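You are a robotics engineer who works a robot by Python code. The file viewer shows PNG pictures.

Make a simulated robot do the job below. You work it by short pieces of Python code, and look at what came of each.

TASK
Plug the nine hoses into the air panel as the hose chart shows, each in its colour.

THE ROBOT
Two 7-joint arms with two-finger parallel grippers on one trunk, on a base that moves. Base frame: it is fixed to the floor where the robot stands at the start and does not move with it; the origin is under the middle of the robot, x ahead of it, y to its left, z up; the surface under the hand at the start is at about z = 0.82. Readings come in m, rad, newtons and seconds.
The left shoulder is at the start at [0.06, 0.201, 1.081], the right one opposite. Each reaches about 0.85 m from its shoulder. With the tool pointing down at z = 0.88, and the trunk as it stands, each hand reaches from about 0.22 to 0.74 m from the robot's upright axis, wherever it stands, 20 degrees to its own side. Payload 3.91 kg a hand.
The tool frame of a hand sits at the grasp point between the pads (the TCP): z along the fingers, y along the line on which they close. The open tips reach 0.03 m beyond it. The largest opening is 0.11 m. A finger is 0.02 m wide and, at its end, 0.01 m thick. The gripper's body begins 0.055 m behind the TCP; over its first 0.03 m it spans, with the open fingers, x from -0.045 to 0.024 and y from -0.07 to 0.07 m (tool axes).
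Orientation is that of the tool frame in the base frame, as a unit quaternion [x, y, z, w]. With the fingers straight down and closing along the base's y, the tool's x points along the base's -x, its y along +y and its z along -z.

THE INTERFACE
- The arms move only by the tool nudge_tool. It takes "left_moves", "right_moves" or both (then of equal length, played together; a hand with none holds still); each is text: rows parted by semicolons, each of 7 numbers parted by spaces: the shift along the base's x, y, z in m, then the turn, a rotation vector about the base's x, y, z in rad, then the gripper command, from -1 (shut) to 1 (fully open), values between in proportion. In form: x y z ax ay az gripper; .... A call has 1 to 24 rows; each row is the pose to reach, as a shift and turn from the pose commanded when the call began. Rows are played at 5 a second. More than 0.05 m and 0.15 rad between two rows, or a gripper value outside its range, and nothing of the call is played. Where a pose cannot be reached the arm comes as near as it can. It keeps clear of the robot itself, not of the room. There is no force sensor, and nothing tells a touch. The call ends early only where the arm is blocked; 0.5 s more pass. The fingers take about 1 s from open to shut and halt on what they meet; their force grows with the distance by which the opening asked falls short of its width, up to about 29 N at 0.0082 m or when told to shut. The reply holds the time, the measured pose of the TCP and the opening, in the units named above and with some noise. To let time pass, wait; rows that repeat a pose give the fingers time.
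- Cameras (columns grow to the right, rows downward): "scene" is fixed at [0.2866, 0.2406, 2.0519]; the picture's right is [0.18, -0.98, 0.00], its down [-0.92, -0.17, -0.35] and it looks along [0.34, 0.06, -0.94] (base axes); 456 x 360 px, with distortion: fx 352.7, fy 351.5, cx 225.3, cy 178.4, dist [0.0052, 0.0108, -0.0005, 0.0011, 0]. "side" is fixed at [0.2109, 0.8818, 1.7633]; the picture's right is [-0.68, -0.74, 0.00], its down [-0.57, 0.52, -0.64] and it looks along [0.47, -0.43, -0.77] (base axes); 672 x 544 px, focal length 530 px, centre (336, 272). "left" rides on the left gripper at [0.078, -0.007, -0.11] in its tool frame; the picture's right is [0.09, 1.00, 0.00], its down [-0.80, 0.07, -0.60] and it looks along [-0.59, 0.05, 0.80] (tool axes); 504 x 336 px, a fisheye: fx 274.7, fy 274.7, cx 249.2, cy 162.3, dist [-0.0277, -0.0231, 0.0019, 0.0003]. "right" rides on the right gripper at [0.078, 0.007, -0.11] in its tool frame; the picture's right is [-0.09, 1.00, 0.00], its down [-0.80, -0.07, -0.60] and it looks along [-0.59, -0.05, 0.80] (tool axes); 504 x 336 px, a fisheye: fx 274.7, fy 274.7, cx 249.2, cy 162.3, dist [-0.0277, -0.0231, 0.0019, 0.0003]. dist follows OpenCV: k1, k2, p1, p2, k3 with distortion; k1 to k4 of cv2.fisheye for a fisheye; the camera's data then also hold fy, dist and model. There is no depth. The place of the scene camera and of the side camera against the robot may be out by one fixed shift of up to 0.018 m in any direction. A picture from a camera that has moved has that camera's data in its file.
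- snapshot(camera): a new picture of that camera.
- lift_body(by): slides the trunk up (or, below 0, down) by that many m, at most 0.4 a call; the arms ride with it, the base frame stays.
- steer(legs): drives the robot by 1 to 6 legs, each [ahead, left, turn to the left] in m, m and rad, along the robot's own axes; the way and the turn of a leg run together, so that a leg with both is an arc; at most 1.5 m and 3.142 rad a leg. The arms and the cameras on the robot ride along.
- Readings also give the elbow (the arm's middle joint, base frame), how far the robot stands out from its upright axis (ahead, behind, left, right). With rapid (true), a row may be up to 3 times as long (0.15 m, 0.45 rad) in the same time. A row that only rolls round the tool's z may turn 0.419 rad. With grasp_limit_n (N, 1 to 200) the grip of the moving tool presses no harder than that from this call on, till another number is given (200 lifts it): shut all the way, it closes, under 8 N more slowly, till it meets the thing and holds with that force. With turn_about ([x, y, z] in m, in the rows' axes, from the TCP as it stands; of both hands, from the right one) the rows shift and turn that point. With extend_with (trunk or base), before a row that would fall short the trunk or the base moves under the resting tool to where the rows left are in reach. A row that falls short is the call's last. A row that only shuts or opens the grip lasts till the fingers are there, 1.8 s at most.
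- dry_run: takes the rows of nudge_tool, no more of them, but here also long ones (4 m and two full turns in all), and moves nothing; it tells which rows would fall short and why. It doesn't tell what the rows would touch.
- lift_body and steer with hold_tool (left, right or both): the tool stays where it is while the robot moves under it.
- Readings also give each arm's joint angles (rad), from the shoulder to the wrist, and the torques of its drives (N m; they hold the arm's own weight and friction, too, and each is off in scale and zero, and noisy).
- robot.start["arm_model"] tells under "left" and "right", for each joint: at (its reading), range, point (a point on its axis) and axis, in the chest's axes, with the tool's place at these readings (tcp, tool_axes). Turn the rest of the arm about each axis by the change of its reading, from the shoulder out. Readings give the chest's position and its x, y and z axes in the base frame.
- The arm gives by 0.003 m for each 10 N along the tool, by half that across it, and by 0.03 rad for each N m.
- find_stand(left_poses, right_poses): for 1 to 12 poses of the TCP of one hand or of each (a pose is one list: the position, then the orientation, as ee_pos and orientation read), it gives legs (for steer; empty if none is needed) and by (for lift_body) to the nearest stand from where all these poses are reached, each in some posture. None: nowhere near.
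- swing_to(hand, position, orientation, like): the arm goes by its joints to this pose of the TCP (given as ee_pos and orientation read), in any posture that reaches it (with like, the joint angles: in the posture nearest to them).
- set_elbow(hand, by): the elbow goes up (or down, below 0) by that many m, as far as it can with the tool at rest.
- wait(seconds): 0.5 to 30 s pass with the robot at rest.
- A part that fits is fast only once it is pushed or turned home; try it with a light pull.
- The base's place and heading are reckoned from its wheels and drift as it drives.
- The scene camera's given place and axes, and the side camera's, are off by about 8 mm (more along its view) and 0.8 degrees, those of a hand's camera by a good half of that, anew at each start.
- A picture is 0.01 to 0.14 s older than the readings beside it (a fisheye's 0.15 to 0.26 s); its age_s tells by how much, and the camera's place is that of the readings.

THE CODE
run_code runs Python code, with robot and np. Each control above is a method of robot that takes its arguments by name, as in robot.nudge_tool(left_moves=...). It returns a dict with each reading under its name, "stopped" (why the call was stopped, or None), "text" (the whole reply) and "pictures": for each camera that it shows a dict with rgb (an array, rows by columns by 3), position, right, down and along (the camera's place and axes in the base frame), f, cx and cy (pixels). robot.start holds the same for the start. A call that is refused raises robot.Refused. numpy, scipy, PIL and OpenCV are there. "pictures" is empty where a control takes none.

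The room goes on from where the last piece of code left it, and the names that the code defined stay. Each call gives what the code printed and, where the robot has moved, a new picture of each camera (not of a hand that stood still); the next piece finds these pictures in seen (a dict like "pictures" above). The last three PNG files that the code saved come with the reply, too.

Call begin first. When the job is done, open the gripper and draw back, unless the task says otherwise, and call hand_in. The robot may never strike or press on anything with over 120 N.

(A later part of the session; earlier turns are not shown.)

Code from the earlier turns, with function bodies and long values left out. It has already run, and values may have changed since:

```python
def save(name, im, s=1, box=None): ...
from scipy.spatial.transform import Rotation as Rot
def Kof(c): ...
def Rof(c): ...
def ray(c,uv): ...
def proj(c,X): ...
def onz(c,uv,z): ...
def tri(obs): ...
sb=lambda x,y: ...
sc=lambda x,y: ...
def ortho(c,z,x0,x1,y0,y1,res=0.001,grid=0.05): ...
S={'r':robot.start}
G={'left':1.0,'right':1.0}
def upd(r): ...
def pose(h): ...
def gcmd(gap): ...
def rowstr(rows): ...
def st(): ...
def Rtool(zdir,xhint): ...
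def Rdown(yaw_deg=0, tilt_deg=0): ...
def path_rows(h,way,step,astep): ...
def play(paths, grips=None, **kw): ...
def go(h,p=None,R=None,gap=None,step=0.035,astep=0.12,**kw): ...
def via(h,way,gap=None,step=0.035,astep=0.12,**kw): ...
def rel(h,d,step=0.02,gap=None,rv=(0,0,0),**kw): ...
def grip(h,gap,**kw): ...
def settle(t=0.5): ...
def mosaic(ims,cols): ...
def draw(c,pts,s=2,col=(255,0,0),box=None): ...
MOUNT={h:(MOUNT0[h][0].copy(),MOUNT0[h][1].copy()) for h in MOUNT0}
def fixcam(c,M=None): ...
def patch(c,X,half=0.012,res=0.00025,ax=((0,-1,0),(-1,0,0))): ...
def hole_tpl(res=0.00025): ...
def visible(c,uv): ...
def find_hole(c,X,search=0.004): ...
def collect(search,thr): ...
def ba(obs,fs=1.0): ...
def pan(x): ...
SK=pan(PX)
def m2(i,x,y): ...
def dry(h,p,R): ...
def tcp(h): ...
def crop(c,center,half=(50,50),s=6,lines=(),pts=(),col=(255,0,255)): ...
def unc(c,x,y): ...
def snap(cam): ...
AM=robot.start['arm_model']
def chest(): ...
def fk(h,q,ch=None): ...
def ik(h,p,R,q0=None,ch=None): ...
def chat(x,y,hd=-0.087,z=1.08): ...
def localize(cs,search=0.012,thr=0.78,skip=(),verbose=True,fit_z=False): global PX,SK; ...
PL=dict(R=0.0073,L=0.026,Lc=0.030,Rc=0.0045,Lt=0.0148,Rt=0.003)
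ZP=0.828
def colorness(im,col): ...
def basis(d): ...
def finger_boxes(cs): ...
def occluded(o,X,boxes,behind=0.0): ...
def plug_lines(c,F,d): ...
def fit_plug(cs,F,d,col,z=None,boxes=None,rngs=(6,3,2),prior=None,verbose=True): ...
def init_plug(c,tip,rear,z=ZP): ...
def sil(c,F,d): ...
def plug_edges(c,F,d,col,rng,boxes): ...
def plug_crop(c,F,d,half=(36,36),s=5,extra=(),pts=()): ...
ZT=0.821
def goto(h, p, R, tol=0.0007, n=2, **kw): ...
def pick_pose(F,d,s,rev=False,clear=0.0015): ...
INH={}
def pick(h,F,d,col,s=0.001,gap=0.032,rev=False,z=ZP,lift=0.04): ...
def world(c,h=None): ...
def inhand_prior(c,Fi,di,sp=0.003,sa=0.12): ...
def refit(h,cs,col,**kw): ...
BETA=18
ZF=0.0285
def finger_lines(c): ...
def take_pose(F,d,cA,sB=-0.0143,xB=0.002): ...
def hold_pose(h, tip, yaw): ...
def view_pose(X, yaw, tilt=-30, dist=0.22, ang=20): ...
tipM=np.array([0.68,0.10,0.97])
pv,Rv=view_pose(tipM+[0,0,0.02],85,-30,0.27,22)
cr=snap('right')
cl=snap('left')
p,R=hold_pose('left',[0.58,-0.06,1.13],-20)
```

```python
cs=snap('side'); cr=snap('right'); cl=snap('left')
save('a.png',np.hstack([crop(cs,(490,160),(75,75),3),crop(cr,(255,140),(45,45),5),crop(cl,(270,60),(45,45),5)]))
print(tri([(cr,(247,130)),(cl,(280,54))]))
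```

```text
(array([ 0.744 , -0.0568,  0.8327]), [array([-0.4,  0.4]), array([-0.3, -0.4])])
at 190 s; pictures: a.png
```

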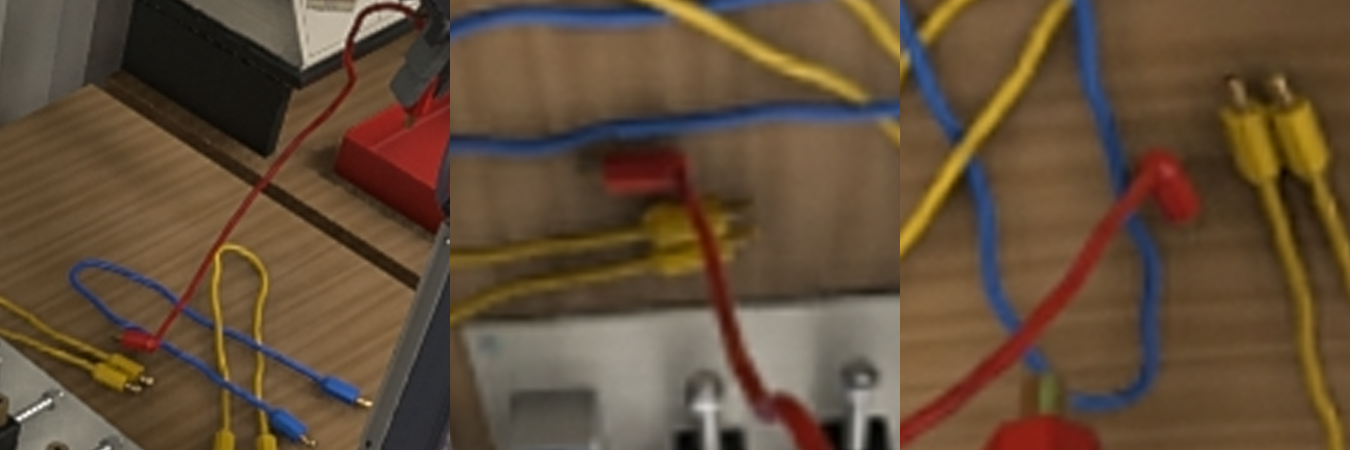

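```python
def circ(X,r,n=24):
    t=np.linspace(0,2*np.pi,n+1); return X+r*np.c_[np.cos(t),np.sin(t),0*t]
k='REG'
via('left',[hold_pose('left',[0.70,0.12,1.02],-5),hold_pose('left',SK[k]+[-0.02,0,0.05],-5)],step=0.025)
c=snap('left'); localize([c],search=0.005)
cl=goto('left',*hold_pose('left',SK[k]+[0,0,0.015],-5),step=0.012)
pv,Rv=view_pose(SK[k]+[0,0,0.01],70,-40,0.30,20); print(pv,k); dry('right',pv,Rv)
save('a.png',plug_crop(cl,*world(cl),(50,50),6,[circ(SK[k],0.003),circ(SK[k],0.008)]))
```

```text
holes 4 shift [ 0.0001 -0.0003  0.      0.0056] med res 0.37
holes 4 shift [-0.      0.     -0.      0.0007] med res 0.31
off target left [ 0.0024  0.0044 -0.0007] 0.004
[0.777  0.1222 1.0088] REG
every row is in reach
at 198 s; pictures: scene, left, side, a.png
```

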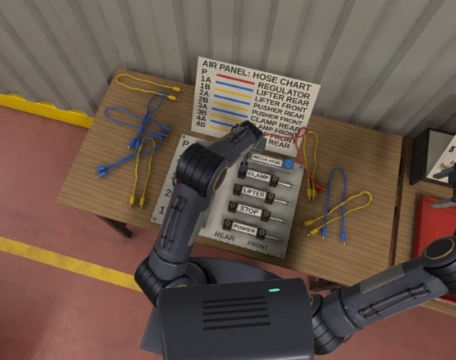

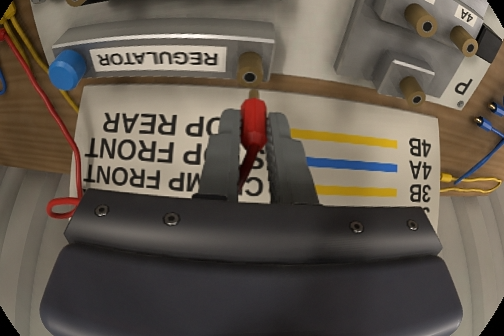

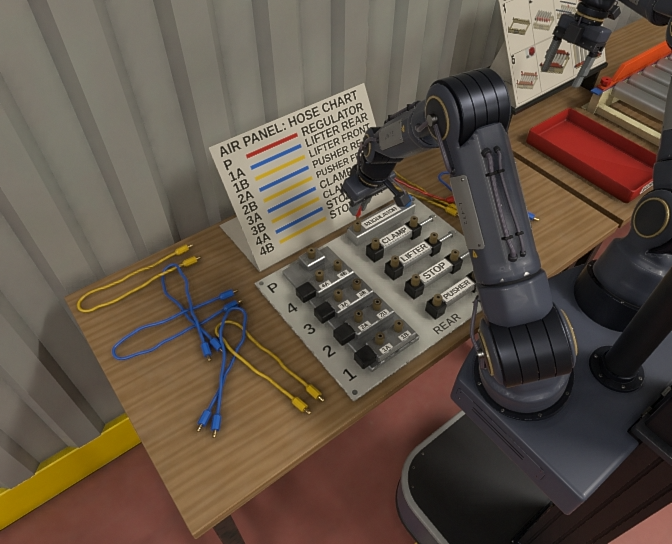

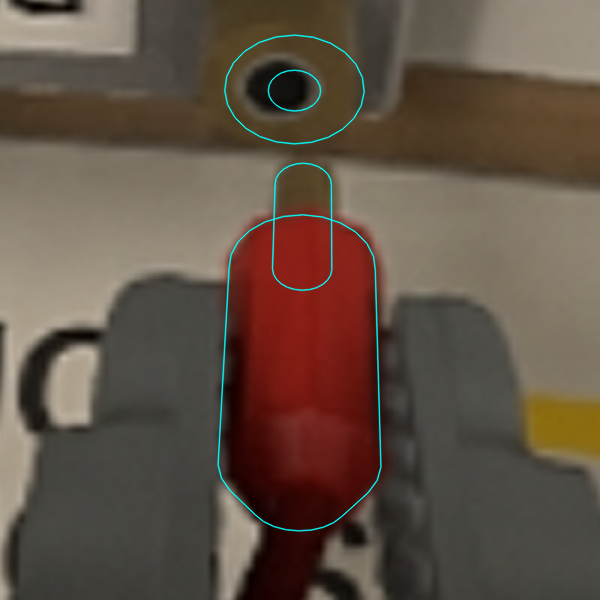

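```python
def hole3d(c,X,search=0.004):
    uv,s=find_hole(c,X,search)
    return (onz(c,uv,X[2]) if uv is not None else None),s
def own_refit(h,c,col):
    Fi,di=INH[h]; cam=MOUNT[h][0]; r=(Fi-cam)/np.linalg.norm(Fi-cam)
    def pr(F,d):
        a=(F-c['Tp'])@c['TR']-Fi; b=d@c['TR']-di
        return np.r_[a/0.003,a@r/0.00005,b/0.004]
    F,d=fit_plug([c],*world(c),col,boxes=finger_boxes([c]),prior=pr,rngs=(4,2),verbose=False)
    new=(F-c['Tp'])@c['TR']; print('own refit mm',((new-Fi)*1000).round(2)); INH[h]=(new,di)
def tip_of(c):
    F,d=world(c); return F+d*PL['Lt']
own_refit('left',cl,'r')
H,s=hole3d(cl,SK[k]); print(H-SK[k],s,'tip-hole',tip_of(cl)-H)
rel('left',H+[0,0,0.009]-tip_of(cl))
pv,Rv=view_pose(SK[k]+[0,0,0.01],65,-42,0.32,20); print(pv)
via('right',[([0.70,-0.05,1.10],Rv),(pv,Rv)],gap=0.07); settle()
cl=snap('left'); cr=snap('right')
H,s=hole3d(cl,H); print(H-SK[k],s,'tip-hole',tip_of(cl)-H)
H2,s2=hole3d(cr,H); print(H2-H,s2)
save('a.png',np.hstack([plug_crop(cl,*world(cl),(40,40),7,[circ(H,0.0035),circ(H,0.008)]),plug_crop(cr,*world(cl),(28,28),10,[circ(H,0.0035),circ(H,0.008)])]))
```

```text
own refit mm [0.25 0.29 0.1 ]
[-0.0003 -0.0017  0.    ] 0.8372969627380371 tip-hole [-0.0004  0.0031  0.0159]
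[0.7575 0.1069 1.0136]
off target right [-0.0031 -0.0015  0.0045] 0.004
[ 0.0002 -0.0025  0.    ] 0.8161532282829285 tip-hole [ 0.0003 -0.0005  0.0081]
[0.0008 0.0005 0.    ] 0.8939956426620483
at 207 s; pictures: scene, right, left, side, a.png
```

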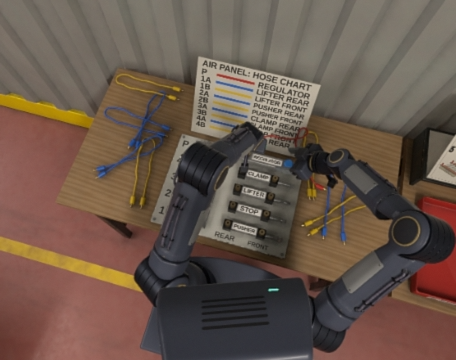

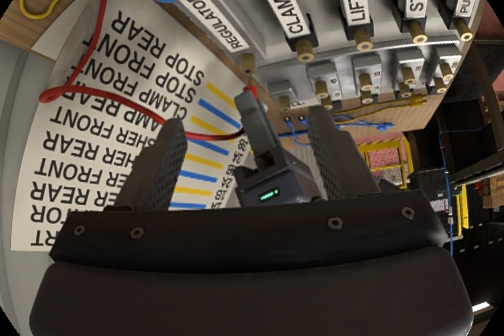

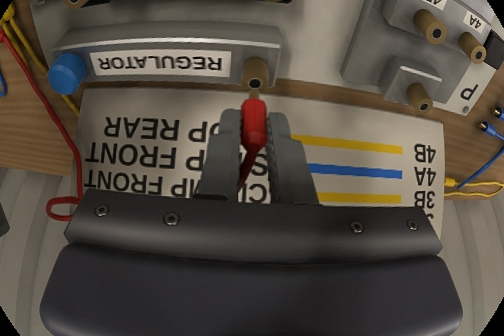

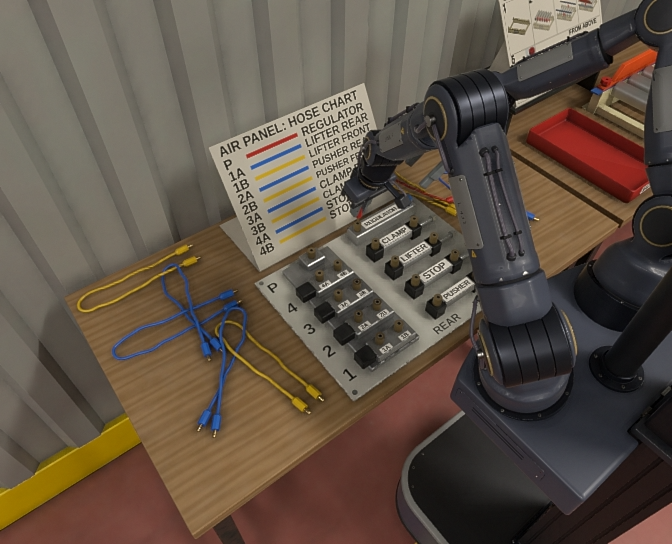

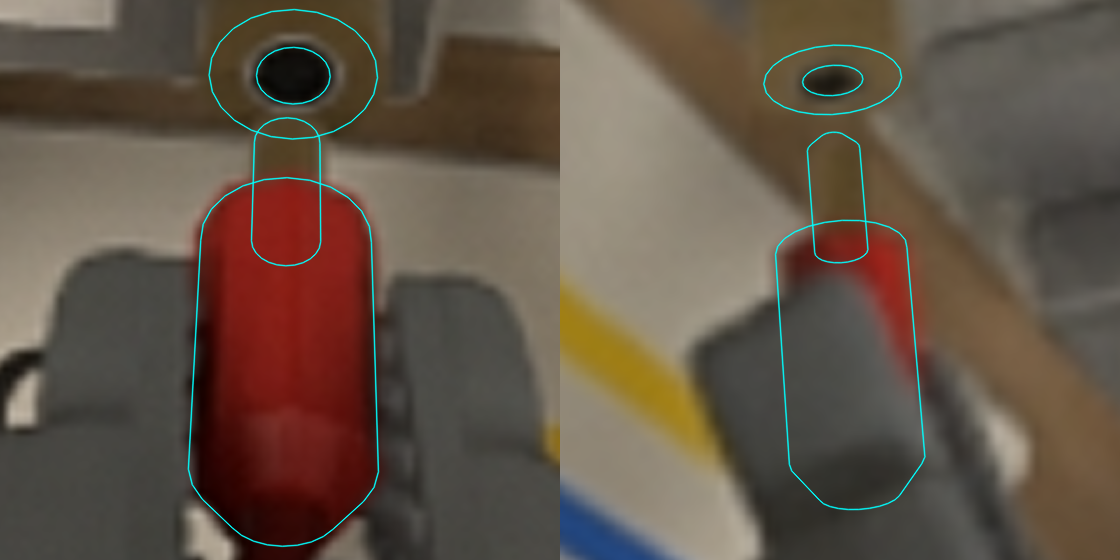

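```python
def shift_ray(h,mm):
    Fi,di=INH[h]; r=Fi-MOUNT[h][0]; r/=np.linalg.norm(r); INH[h]=(Fi+r*mm/1000,di)
shift_ray('left',-1.7); print(tip_of(cl)-H)
def pair(cl,cr,H): return np.vstack([plug_crop(cl,*world(cl),(30,25),6,[circ(H,0.0035),circ(H,0.008)]),plug_crop(cr,*world(cl),(20,20),9,[circ(H,0.0035),circ(H,0.008)])])
ims=[]
for z in(0.004,0.001,-0.003,-0.007):
    rel('left',H+[0,0,z]-tip_of(cl)); cl=snap('left'); cr=snap('right'); print(z,(tip_of(cl)-H)*1000,S['r']['left_joint torques']); ims.append(pair(cl,cr,H))
save('a.png',np.hstack(ims))
```

```text
[-0.0009 -0.0005  0.0093]
0.004 [ 0.4049 -0.2243  4.5366] [-5.46, -15.02, 0.07, -4.63, -0.06, -0.3, -0.02]
0.001 [-0.383   0.6069  0.105 ] [-5.69, -15.1, -0.01, -4.67, -0.06, -0.29, -0.01]
-0.003 [-0.9699  0.0697 -2.2515] [-6.19, -14.37, -0.06, -4.36, -0.01, -0.46, 0.05]
-0.007 [-0.7582  1.6171 -5.0075] [-5.35, -13.63, 0.65, -5.78, 0.15, -1.2, 0.0]
at 216 s; pictures: scene, left, side, a.png
```

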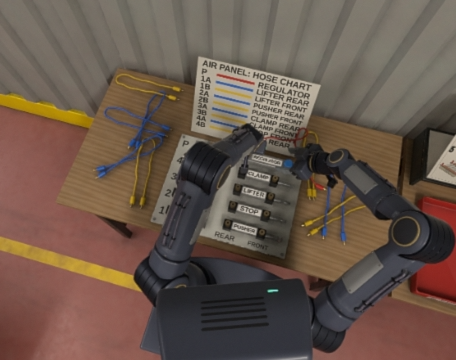

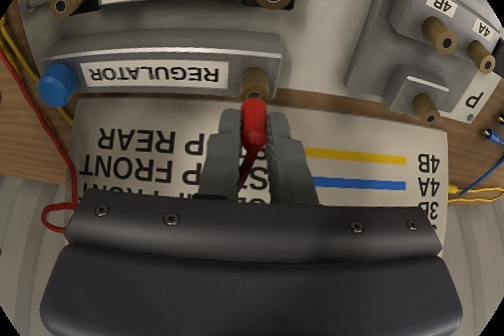

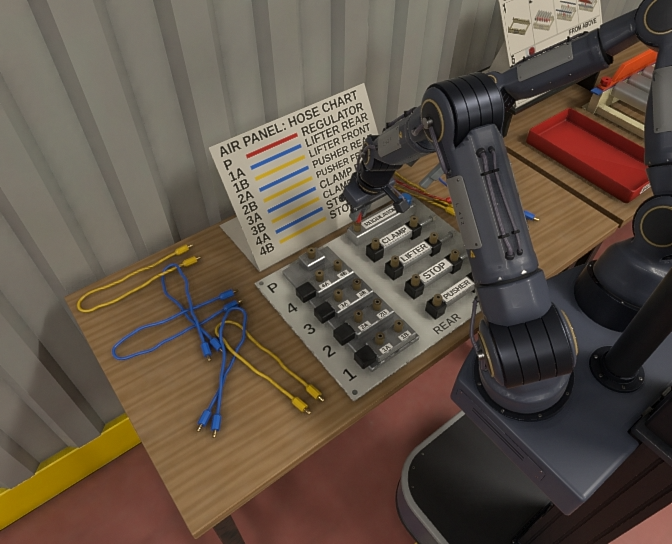

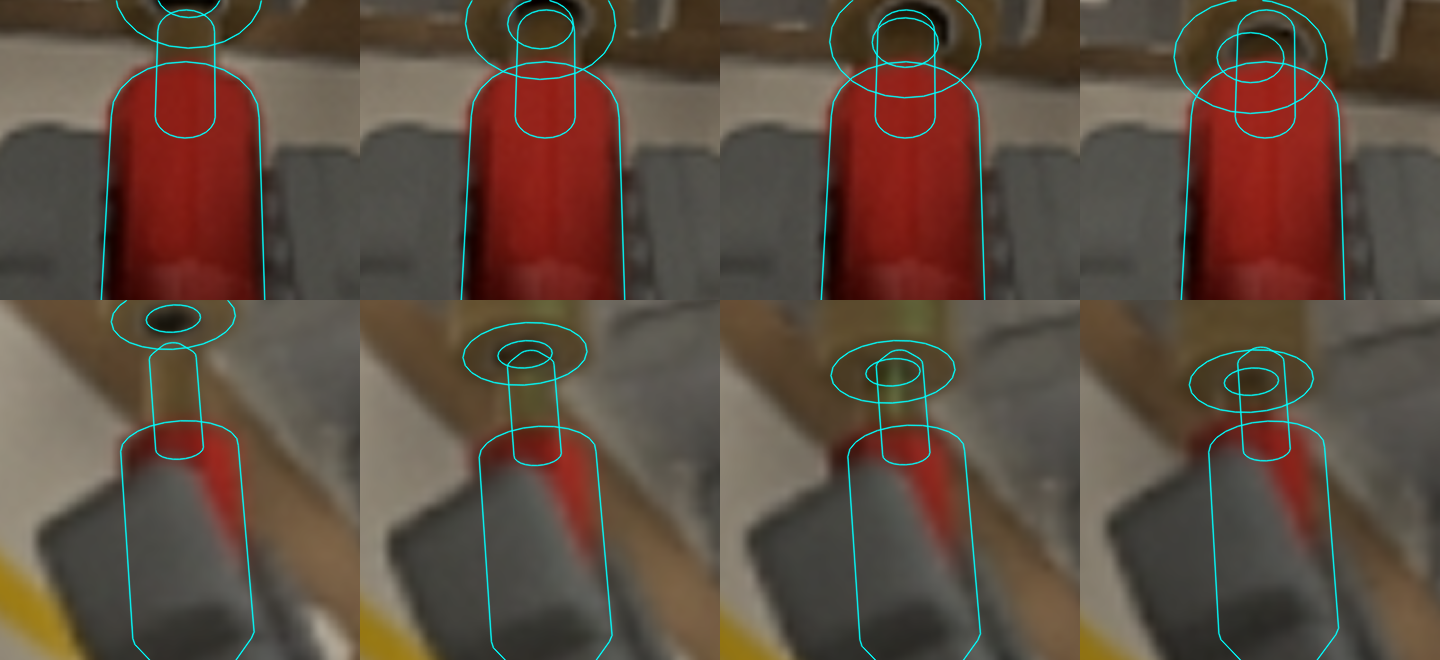

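```python
def jac(h,q,X):
    m=AM[h]; cp,cR=chest(); R=np.eye(3); t=np.zeros(3); J=[]
    for i in range(7):
        p=np.array(m['point'][i]); a=np.array(m['axis'][i]); a=a/np.linalg.norm(a)
        J.append(np.cross(cR@R@a,X-(cp+cR@(R@p+t))))
        Ri=Rot.from_rotvec(a*(q[i]-m['at'][i])).as_matrix(); t=R@(p-Ri@p)+t; R=R@Ri
    return np.array(J)
def tq(h): return np.array(S['r'][h+'_joint torques'])
def force(h,t0,X):
    # force that the hand exerts at X
    w=np.array([1,1,1,1,3,3,3.]); J=jac(h,S['r'][h+'_joint angles'],X)
    return np.linalg.lstsq(J*w[:,None],(tq(h)-t0)*w,rcond=None)[0]
t0=np.array([-5.55,-15.05,0.03,-4.65,-0.06,-0.3,-0.02]); print(force('left',t0,H))
def pair(cl,cr,H): return np.vstack([crop(cl,proj(cl,H)+[0,8],(30,25),6,[circ(H,0.008)],col=(0,255,255)),crop(cr,proj(cr,H)+[0,5],(20,20),9,[circ(H,0.008)],col=(0,255,255))])
ims=[]
for i in range(4):
    rel('left',[0,0,-0.003]); cl=snap('left'); cr=snap('right'); f=force('left',t0,H); print((tip_of(cl)-H)*1000,f.round(1),tq('left'),S['r']['left_finger_gap']); ims.append(pair(cl,cr,H))
    if f[2]<-25: break
save('a.png',np.hstack(ims))
```

```text
[ 4.2887 -2.5598 -4.9352]
[ 0.7667  0.3817 -8.835 ] [ 3.4 -3.  -4.4] [ -6.07 -13.72   0.83  -5.16   0.17  -1.17   0.05] 0.0146
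[ 0.7166  0.3995 -9.7592] [ 4.5 -3.8 -9. ] [ -5.51 -11.7    1.09  -4.56   0.25  -1.18   0.07] 0.0146
[  0.5275  -1.1711 -11.2488] [  5.1  -3.9 -12.5] [ -4.87 -10.18   1.02  -3.68   0.3   -1.11   0.09] 0.0146
[ -0.0221  -0.0126 -14.7769] [  4.6  -3.7 -10.8] [ -4.98 -11.1    1.16  -3.58   0.29  -1.14   0.06] 0.0146
at 222 s; pictures: scene, left, side, a.png
```

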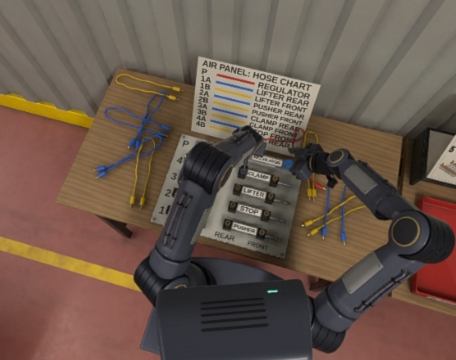

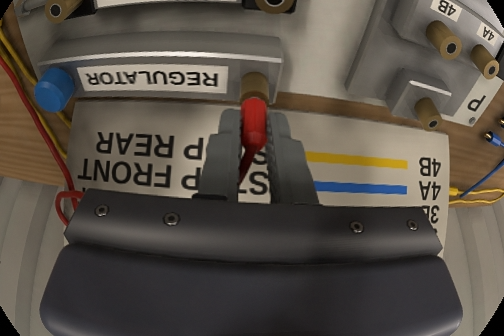

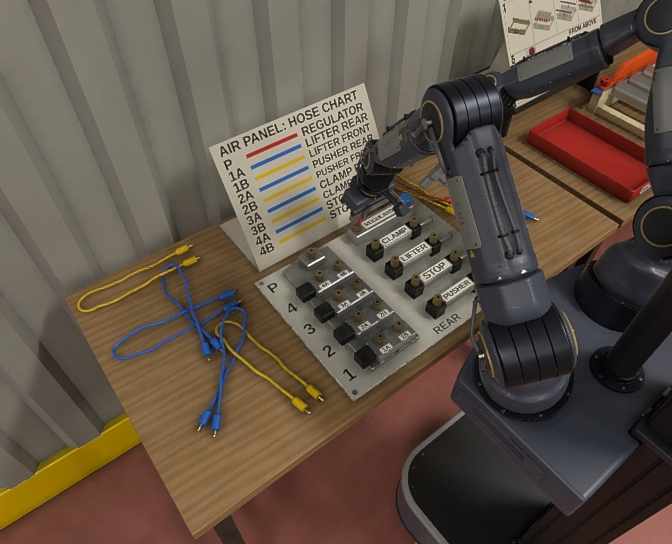

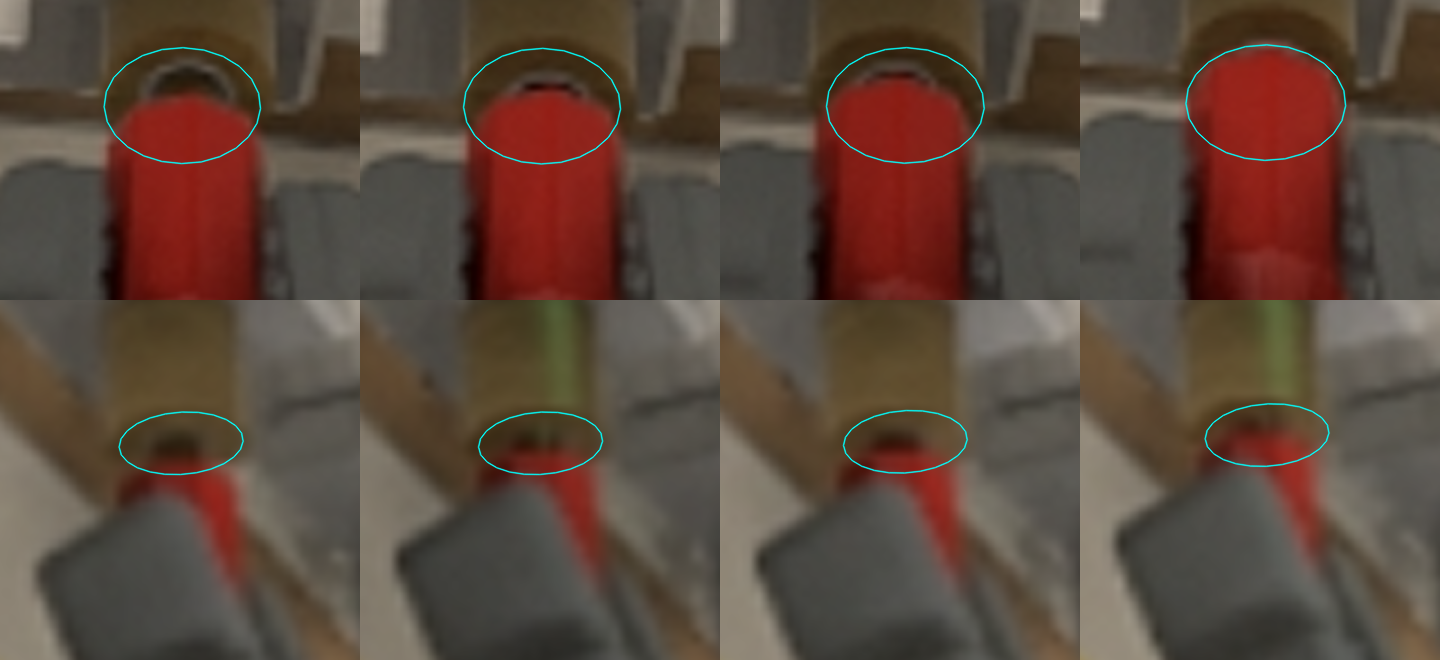

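```python
ims=[]
for i in range(4):
    rel('left',[0,0,-0.003]); cl=snap('left'); cr=snap('right'); f=force('left',t0,H); print((tip_of(cl)-H)*1000,f.round(1),tq('left'),S['r']['left_finger_gap']); ims.append(pair(cl,cr,H))
    if f[2]<-25: break
save('a.png',np.hstack(ims))
```

```text
[ -0.0611  -0.0601 -14.8394] [  7.   -4.2 -17.8] [-3.53 -8.05  1.19 -3.54  0.34 -1.11  0.  ] 0.0146
[ -0.2578   0.8459 -15.2173] [  8.7  -5.  -24.8] [-3.34 -4.92  0.85 -1.83  0.31 -1.21  0.06] 0.0146
[  1.4395  -0.276  -15.3555] [  6.7  -4.5 -28.2] [-2.5  -2.86  1.12  0.12  0.37 -0.44  0.06] 0.0147
at 223 s; pictures: scene, side, a.png
```

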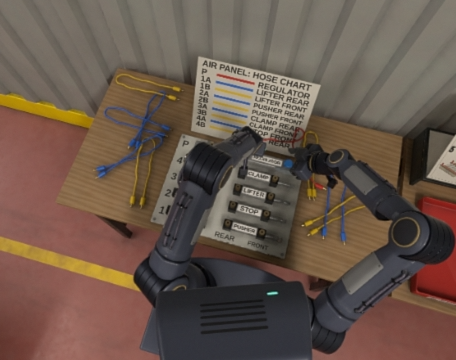

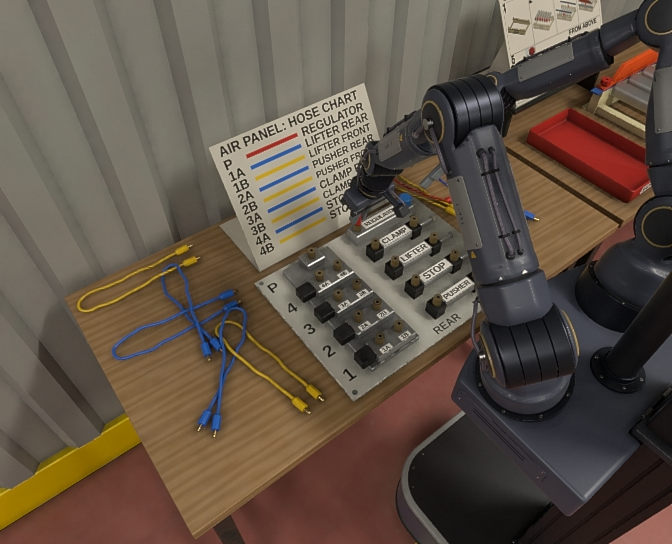

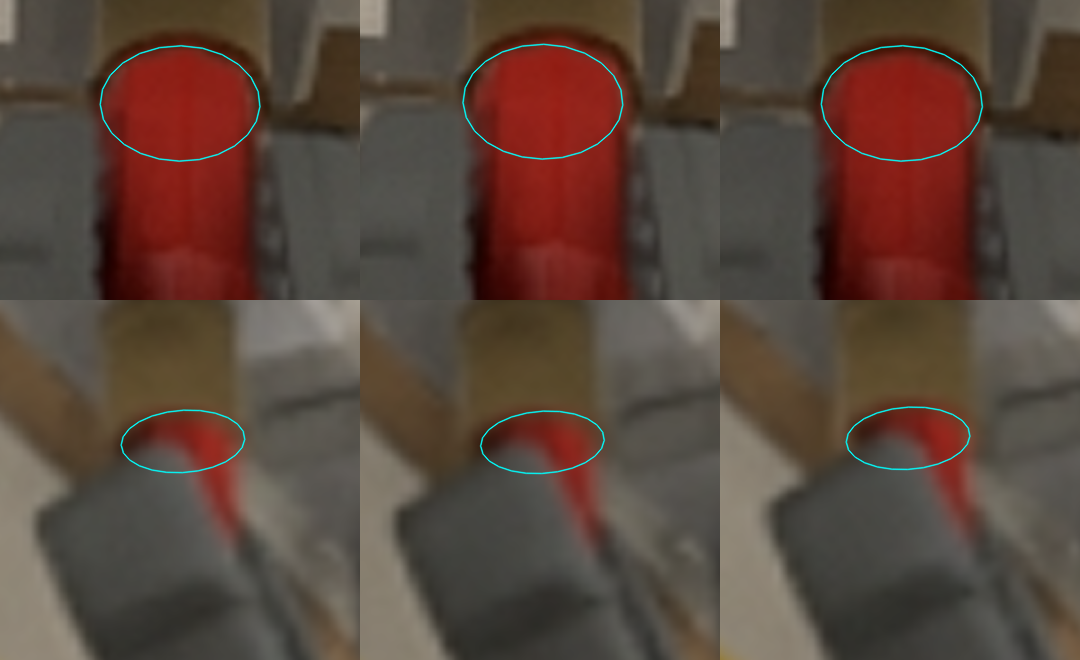

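```python
ims=[]
for dz in(0.006,0.004,0.002,0.002):
    rel('left',[0,0,dz]); cl=snap('left'); cr=snap('right'); f=force('left',t0,H); print((tip_of(cl)-H)*1000,f.round(1),tq('left')); ims.append(pair(cl,cr,H))
    if f[2]>4.5: break
save('a.png',np.hstack(ims))
```

```text
[  0.5663   0.51   -16.0599] [  4.2  -3.3 -17.4] [-3.52 -7.62  1.16 -2.18  0.35 -0.43  0.  ]
[  0.1358   1.1489 -14.8631] [ 0.4 -1.6 -4. ] [ -5.3  -13.39   0.9   -3.6    0.18  -0.38  -0.01]
[  0.158    1.0814 -14.8316] [ 0.5 -2.8 -3.1] [ -6.7  -13.4    0.96  -4.55   0.25  -0.52   0.07]
[  1.2543  -0.5872 -13.9736] [-1.6 -2.3  4.9] [ -7.79 -16.97   1.17  -5.63   0.21  -0.58   0.04]
at 225 s; pictures: scene, side, a.png
```

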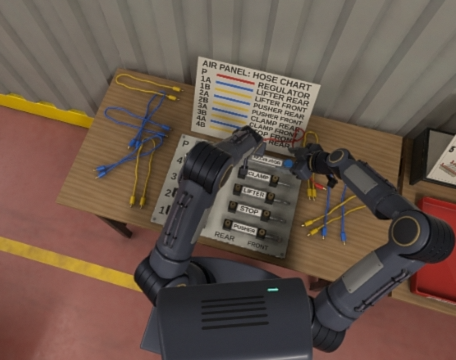

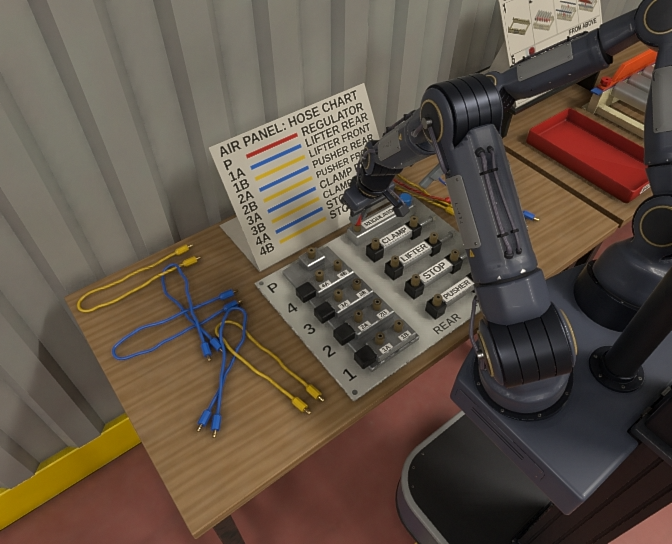

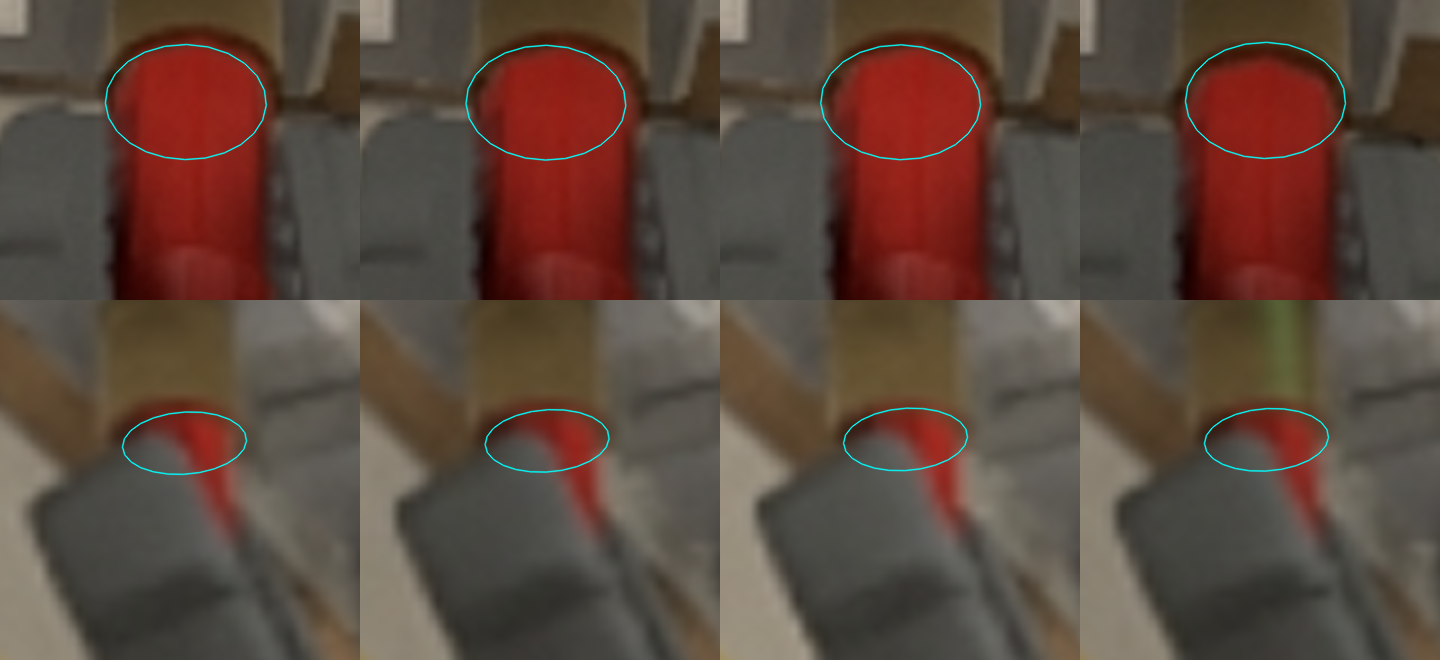

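```python
rel('left',[0,0,-0.010],step=0.004); print(force('left',t0,H).round(1))
rel('left',[0,0,0.007],step=0.004); print(force('left',t0,H).round(1))
grip('left',0.03)
rel('left',[-0.025,0.002,0.025],step=0.012); cl=snap('left'); cr=snap('right')
rel('left',[-0.05,0.005,0.05]); cl2=snap('left'); cr2=snap('right')
save('a.png',np.hstack([crop(c,proj(c,H+[0,0,0.015]),(40,40),4) for c in(cl,cl2,cr,cr2)]))
DONE={'REG':'r'}
```

```text
[  4.5  -5.7 -19.7]
[ 0.8 -3.6 -4. ]
at 229 s; pictures: scene, left, side, a.png
```

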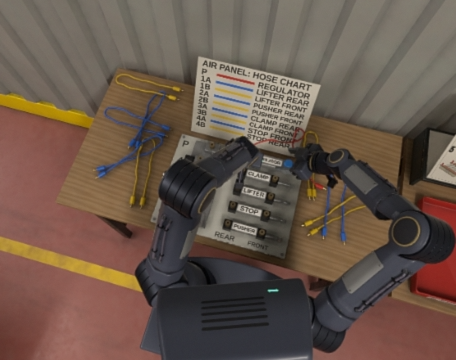

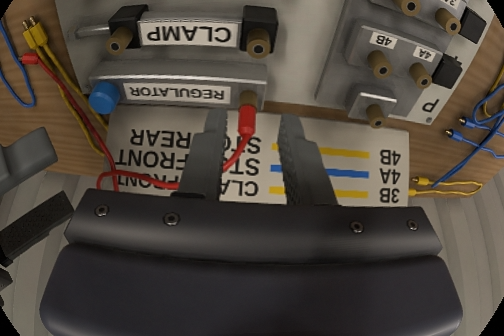

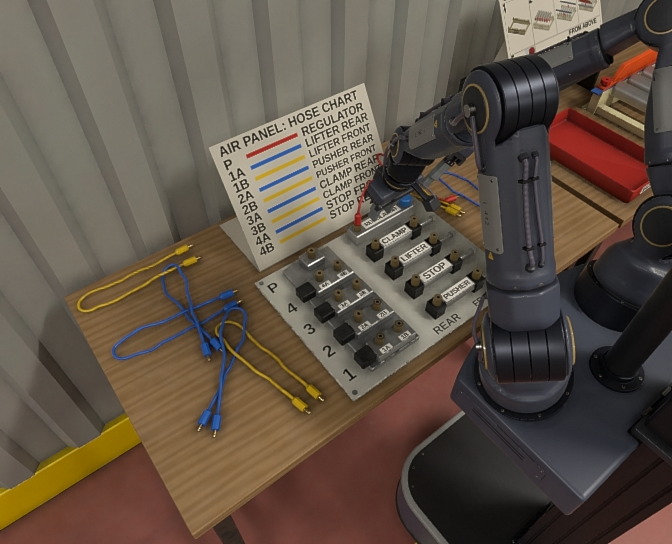

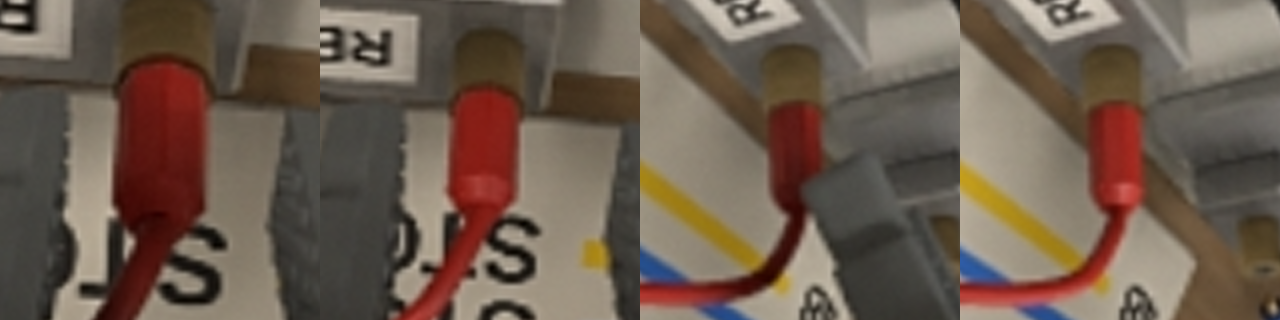

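```python
via('right',[([0.72,0.02,1.05],None),([0.72,-0.07,1.0],Rdown(60,0))],gap=0.06)
go('left',[0.64,0.26,1.08],Rdown(20,10)); settle()
cr=snap('right'); save('a.png',cr['rgb'][:210,60:440],3)
```

```text
at 234 s; pictures: scene, right, left, side, a.png
```

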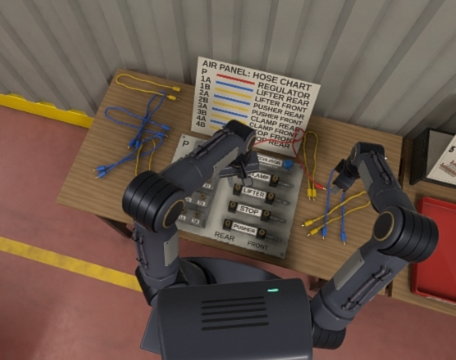

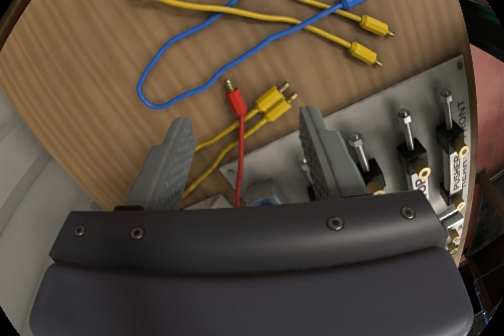

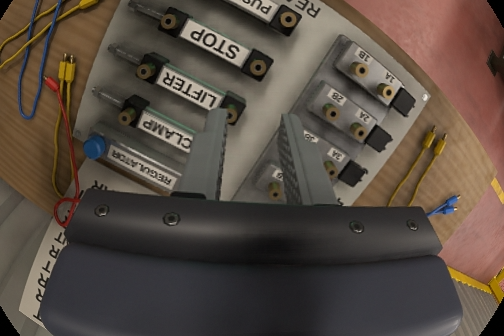

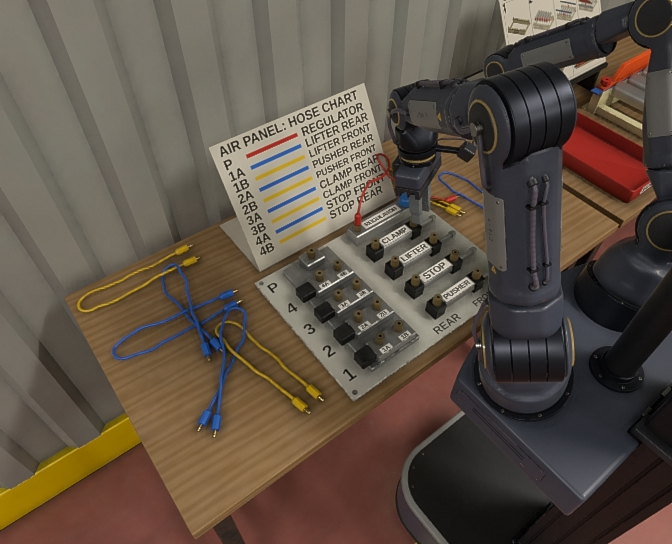

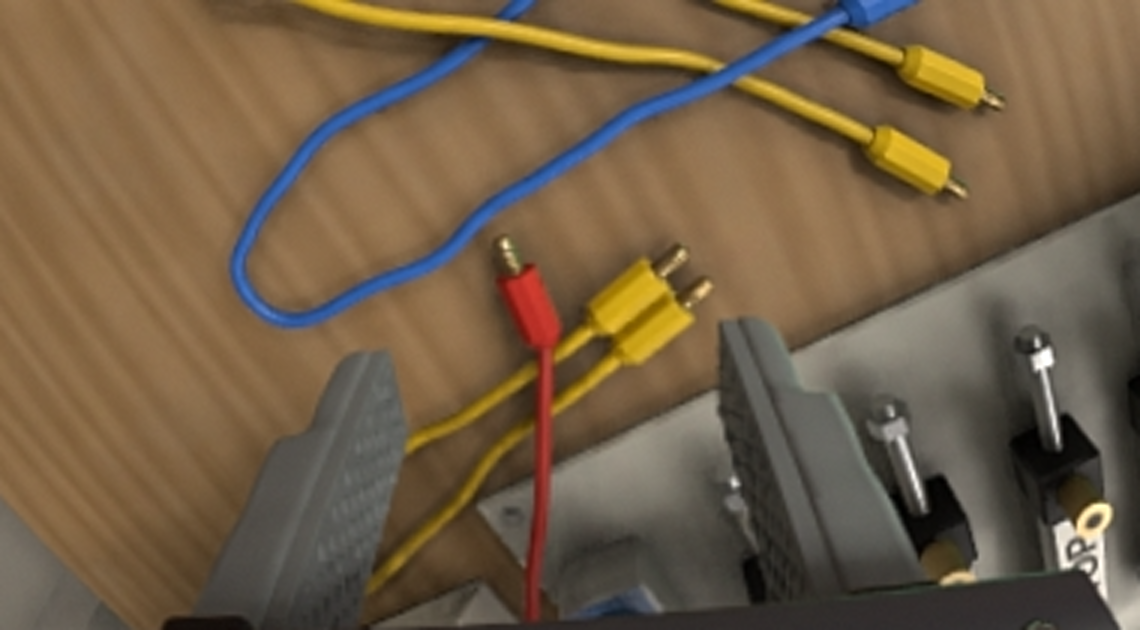

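```python
def footprint(F,d,s=0.001,gap=0.03,z=None):
    d=np.r_[d[:2],0]/np.linalg.norm(d[:2]); n=np.cross([0,0,1],d); c=F+d*s; c[2]=ZT+0.003 if z is None else z; L=[]
    for sg in(1,-1):
        L.append(np.array([c+d*a+n*sg*b for a,b in((-.0105,gap/2),(.0105,gap/2),(.0105,gap/2+.01),(-.0105,gap/2+.01),(-.0105,gap/2))]))
    return L
def hover(h,F,d,col,gap=0.03,dz=0.035,z=ZP,s=0.001,rev=False,rngs=(8,4,2)):
    p,R=pick_pose(F,d,s,rev); go(h,p+[0,0,dz],R,gap=gap); c=snap(h)
    F,d=fit_plug([c],F,d,col,z=z,rngs=rngs)
    return F,d,plug_crop(c,F,d,(70,55),4,footprint(F,d,s,gap))
F,d=fit_plug([cr],*init_plug(cr,(60+502/3,236/3),(60+545/3,346/3)),'r',z=ZP)
F,d,im=hover('right',F,d,'r',gap=0.028); save('a.png',im)
```

```text
plug F [ 0.7561 -0.0519  0.828 ] d [-0.25  -0.968 -0.   ] edges [38] rms 0.16 bias -0.03
plug F [ 0.7561 -0.0517  0.828 ] d [-0.253 -0.968 -0.   ] edges [34] rms 0.14 bias 0.19
at 236 s; pictures: scene, right, side, a.png
```

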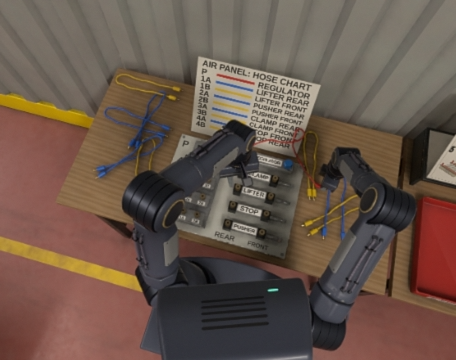

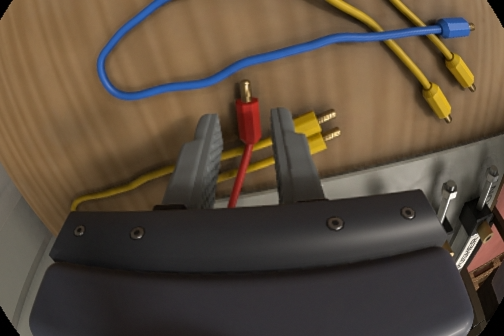

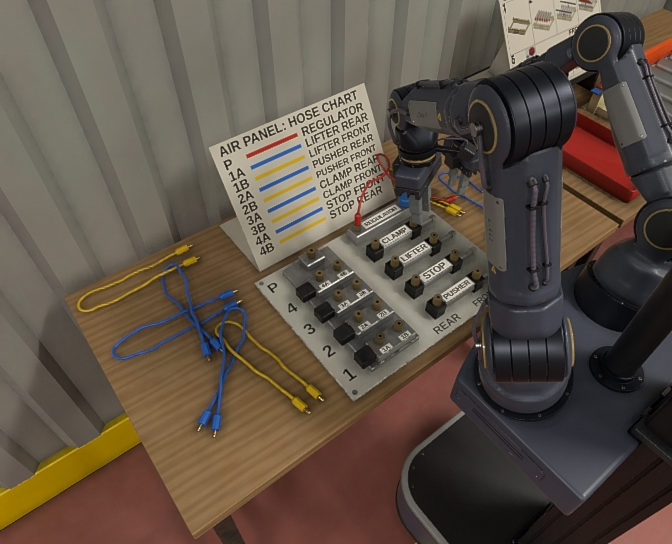

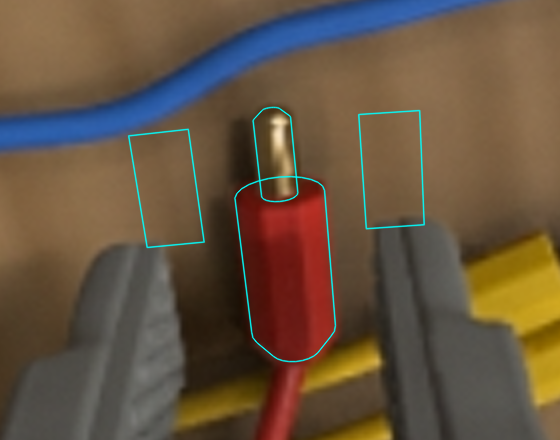

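```python
ZP=0.8288; ZT=0.8214
def pick_pose(F,d,s,rev=False,clear=0.0013):
    dh=np.r_[d[:2],0]; dh/=np.linalg.norm(dh)
    p=F+dh*s; p[2]=ZT+clear+ZF+max(0,F[2]-ZP-0.001)
    return p,Rtool([0,0,-1],-dh if rev else dh)
def trim(h,p,R=None,c=None,step=0.008):
    c=c or snap(h); rv=(0,0,0) if R is None else (R*Rot.from_matrix(c['TR']).inv()).as_rotvec()
    rel(h,np.array(p)-c['Tp'],step=step,rv=rv); return snap(h)
def pick(h,F,d,col,s=0.001,gap=0.028,rev=False,z=ZP,lift=0.04):
    p,R=pick_pose(F,d,s,rev); G[h]=gcmd(gap)
    c=trim(h,p+[0,0,0.017],R)
    F,d=fit_plug([c],F,d,col,z=z,rngs=(4,2))
    p,R=pick_pose(F,d,s,rev); t0=tq(h)
    c=trim(h,p,R,c,step=0.006); print('err mm',((c['Tp']-p)*1000).round(1),'force',force(h,t0,p).round(1)); i0=plug_crop(c,F,d,(45,40),4)
    g=grip(h,0.0); c=snap(h); 
    INH[h]=(np.array([s if rev else -s,0,c['Tp'][2]-F[2]]),np.array([-1. if rev else 1.,0,0])); own_refit(h,c,col); print('gap',g,'in hand',INH[h][0])
    i1=plug_crop(c,*world(c),(45,40),4)
    rel(h,[0,0,lift],step=0.012); c=snap(h); i2=plug_crop(c,*world(c),(45,40),4)
    return np.hstack([i0,i1,i2])
im=pick('right',F,d,'r')
def ho_setup(A,B,HO,yaw):
    RB=Rdown(yaw,90-BETA); dH=Rdown(yaw).apply([1,0,0])
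    go(A,HO+[0,0,0.023],Rdown(yaw),step=0.025)
    go(B,HO-dH*0.10-RB.apply([0,0,0.03])+[0,0,0.025],RB,gap=0.032); settle()
    ca=snap(A); cb=snap(B)
    return np.hstack([plug_crop(ca,*world(ca),(45,40),4),plug_crop(cb,*world(ca),(45,40),4)])
im2=ho_setup('right','left',np.array([0.69,-0.03,1.03]),85)
save('a.png',im); save('b.png',im2)
```

```text
plug F [ 0.7578 -0.0531  0.8288] d [-0.251 -0.968 -0.   ] edges [33] rms 0.23 bias 0.02
err mm [-1.6 -2.  -0.6] force [-0.6 -0.5  0.8]
own refit mm [-1.55 -0.65 -0.94]
gap 0.014 in hand [-0.0025 -0.0006  0.0219]
at 246 s; pictures: scene, right, left, side, a.png, b.png
```

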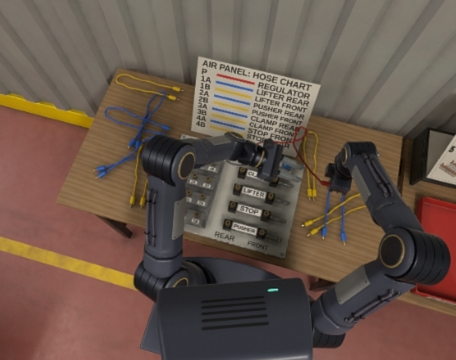

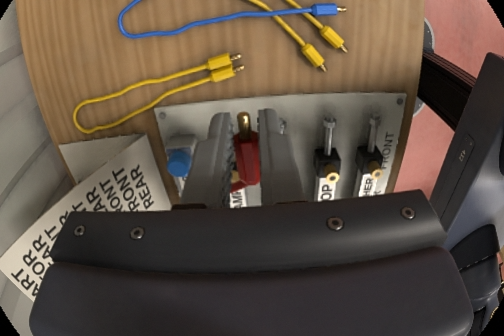

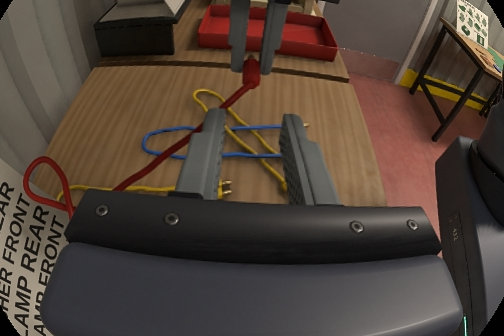

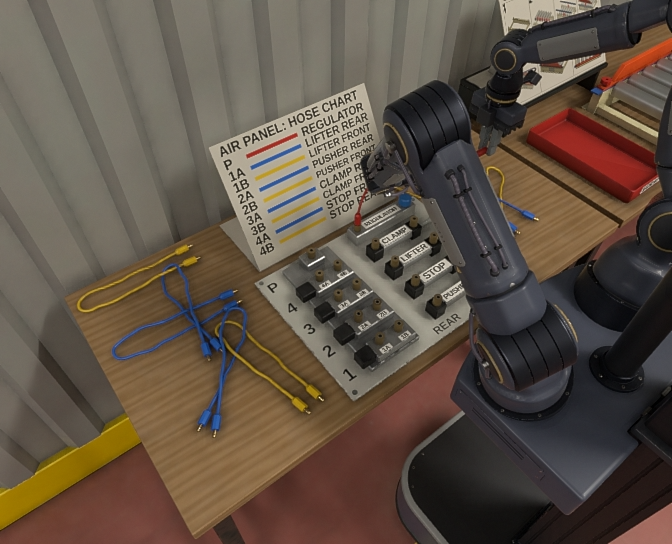

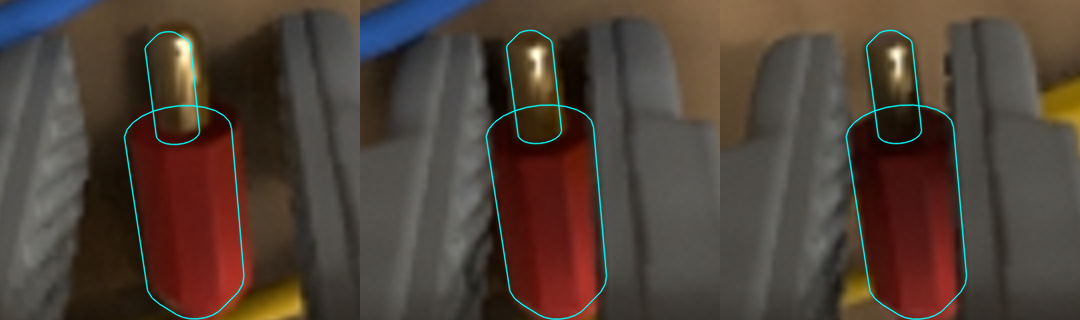

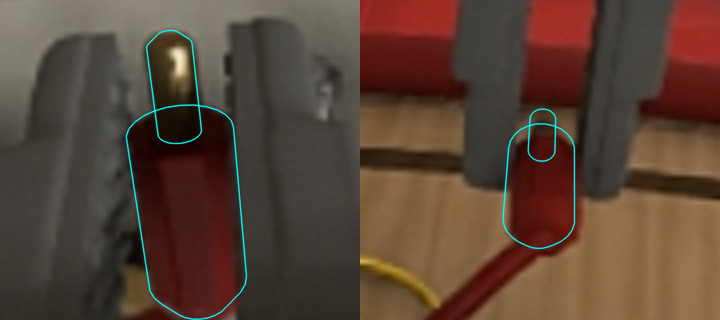

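```python
def own_refit(h,c,col,fixed=None):
    Fi,di=INH[h]; cam=MOUNT[h][0]; r=(Fi-cam)/np.linalg.norm(Fi-cam) if fixed is None else np.array(fixed,float)
    def pr(F,d):
        a=(F-c['Tp'])@c['TR']-Fi; b=d@c['TR']-di
        return np.r_[a/0.003,a@r/0.00005,b/0.004]
    F,d=fit_plug([c],*world(c),col,boxes=finger_boxes([c]),prior=pr,rngs=(4,2),verbose=False)
    new=(F-c['Tp'])@c['TR']; print('own refit mm',((new-Fi)*1000).round(2)); INH[h]=(new,di)
def pick(h,F,d,col,s=0.001,gap=0.028,rev=False,z=ZP,lift=0.04):
    p,R=pick_pose(F,d,s,rev); G[h]=gcmd(gap)
    c=trim(h,p+[0,0,0.017],R)
    F,d=fit_plug([c],F,d,col,z=z,rngs=(4,2))
    p,R=pick_pose(F,d,s,rev); t0=tq(h)
    c=trim(h,p,R,c,step=0.006); print('err mm',((c['Tp']-p)*1000).round(1),'force',force(h,t0,p).round(1)); i0=plug_crop(c,F,d,(45,40),4); zz=[c['Tp'][2],p[2]]
    g=grip(h,0.0); c=snap(h); zz.append(c['Tp'][2])
    INH[h]=(np.array([s if rev else -s,0,np.mean(zz)-F[2]]),np.array([-1. if rev else 1.,0,0])); own_refit(h,c,col,fixed=[0,0,1]); print('gap',g,'in hand',INH[h][0])
    i1=plug_crop(c,*world(c),(45,40),4)
    rel(h,[0,0,lift],step=0.012); c=snap(h); i2=plug_crop(c,*world(c),(45,40),4)
    return np.hstack([i0,i1,i2])
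INH['right']=(np.array([-0.0031,-0.0006,0.0228]),np.array([1.,0,0]))
def seen_from(cb,ca,col):
    # the plug held by A, as B's picture has it (free across the line of sight)
    F0,d0=world(ca); r=F0-cb['position']; r/=np.linalg.norm(r)
    def pr(F,d): return np.r_[(F-F0)/0.003,(F-F0)@d0/0.0001,(d-d0)/0.004]
    F,d=fit_plug([cb],F0,d0,col,boxes=finger_boxes([ca,cb]),prior=pr,rngs=(4,2),verbose=False); print('seen shift mm',((F-F0)@ca['TR']*1000).round(1))
    return F,d0
def take1(A,B,col):
    ca=snap(A); F,d=world(ca); sB=min(-0.0135,-0.0143-(INH[A][0][0]+0.001)); pB,RB,d,up=take_pose(F,d,ca,sB)
    go(B,pB-d*0.03+up*0.012,RB,step=0.025,gap=0.032); cb=trim(B,pB-d*0.005,RB,step=0.012); ca=snap(A)
    F,d=seen_from(cb,ca,col); pB,RB,d,up=take_pose(F,d,ca,sB)
    i0=plug_crop(cb,F,d,(50,50),4)
    cb=trim(B,pB,RB,cb); ca=snap(A); F,d=seen_from(cb,ca,col)
    Fi=(F-cb['Tp'])@cb['TR']; di=d@cb['TR']; nom=RB.inv().apply(-d*sB)+[0.002,0,ZF]; print('B sees',Fi*1000,di,'nominal',nom*1000)
    r=nom-MOUNT[B][0]; r/=np.linalg.norm(r); Fi=Fi-0.5*r*((Fi-nom)@r)
    Fi[1]=0; di[1]=0; INH[B]=(Fi,di/np.linalg.norm(di))
    return np.hstack([i0,plug_crop(cb,F,d,(50,50),4)])
def take2(A,B,col):
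    g=grip(B,0.0); print('gap',g); assert 0.012<g<0.017
    ca=snap(A); d=world(ca)[1]
    grip(A,0.04); rel(A,d*0.02+[0,0,0.012]); rel(A,d*0.07+[0,0,0.02],gap=0.07)
    cb=snap(B); own_refit(B,cb,col); print(INH[B]); return plug_crop(cb,*world(cb),(50,50),4)
im=take1('right','left','r'); save('a.png',im)
```

```text
seen shift mm [ 0.   1.3 -0.4]
seen shift mm [-0.   1.8  0.1]
B sees [ 5.9763  0.5648 42.3676] [0.3018 0.001  0.9534] nominal [ 6.1712 -0.0001 41.3394]
at 249 s; pictures: scene, left, side, a.png
```

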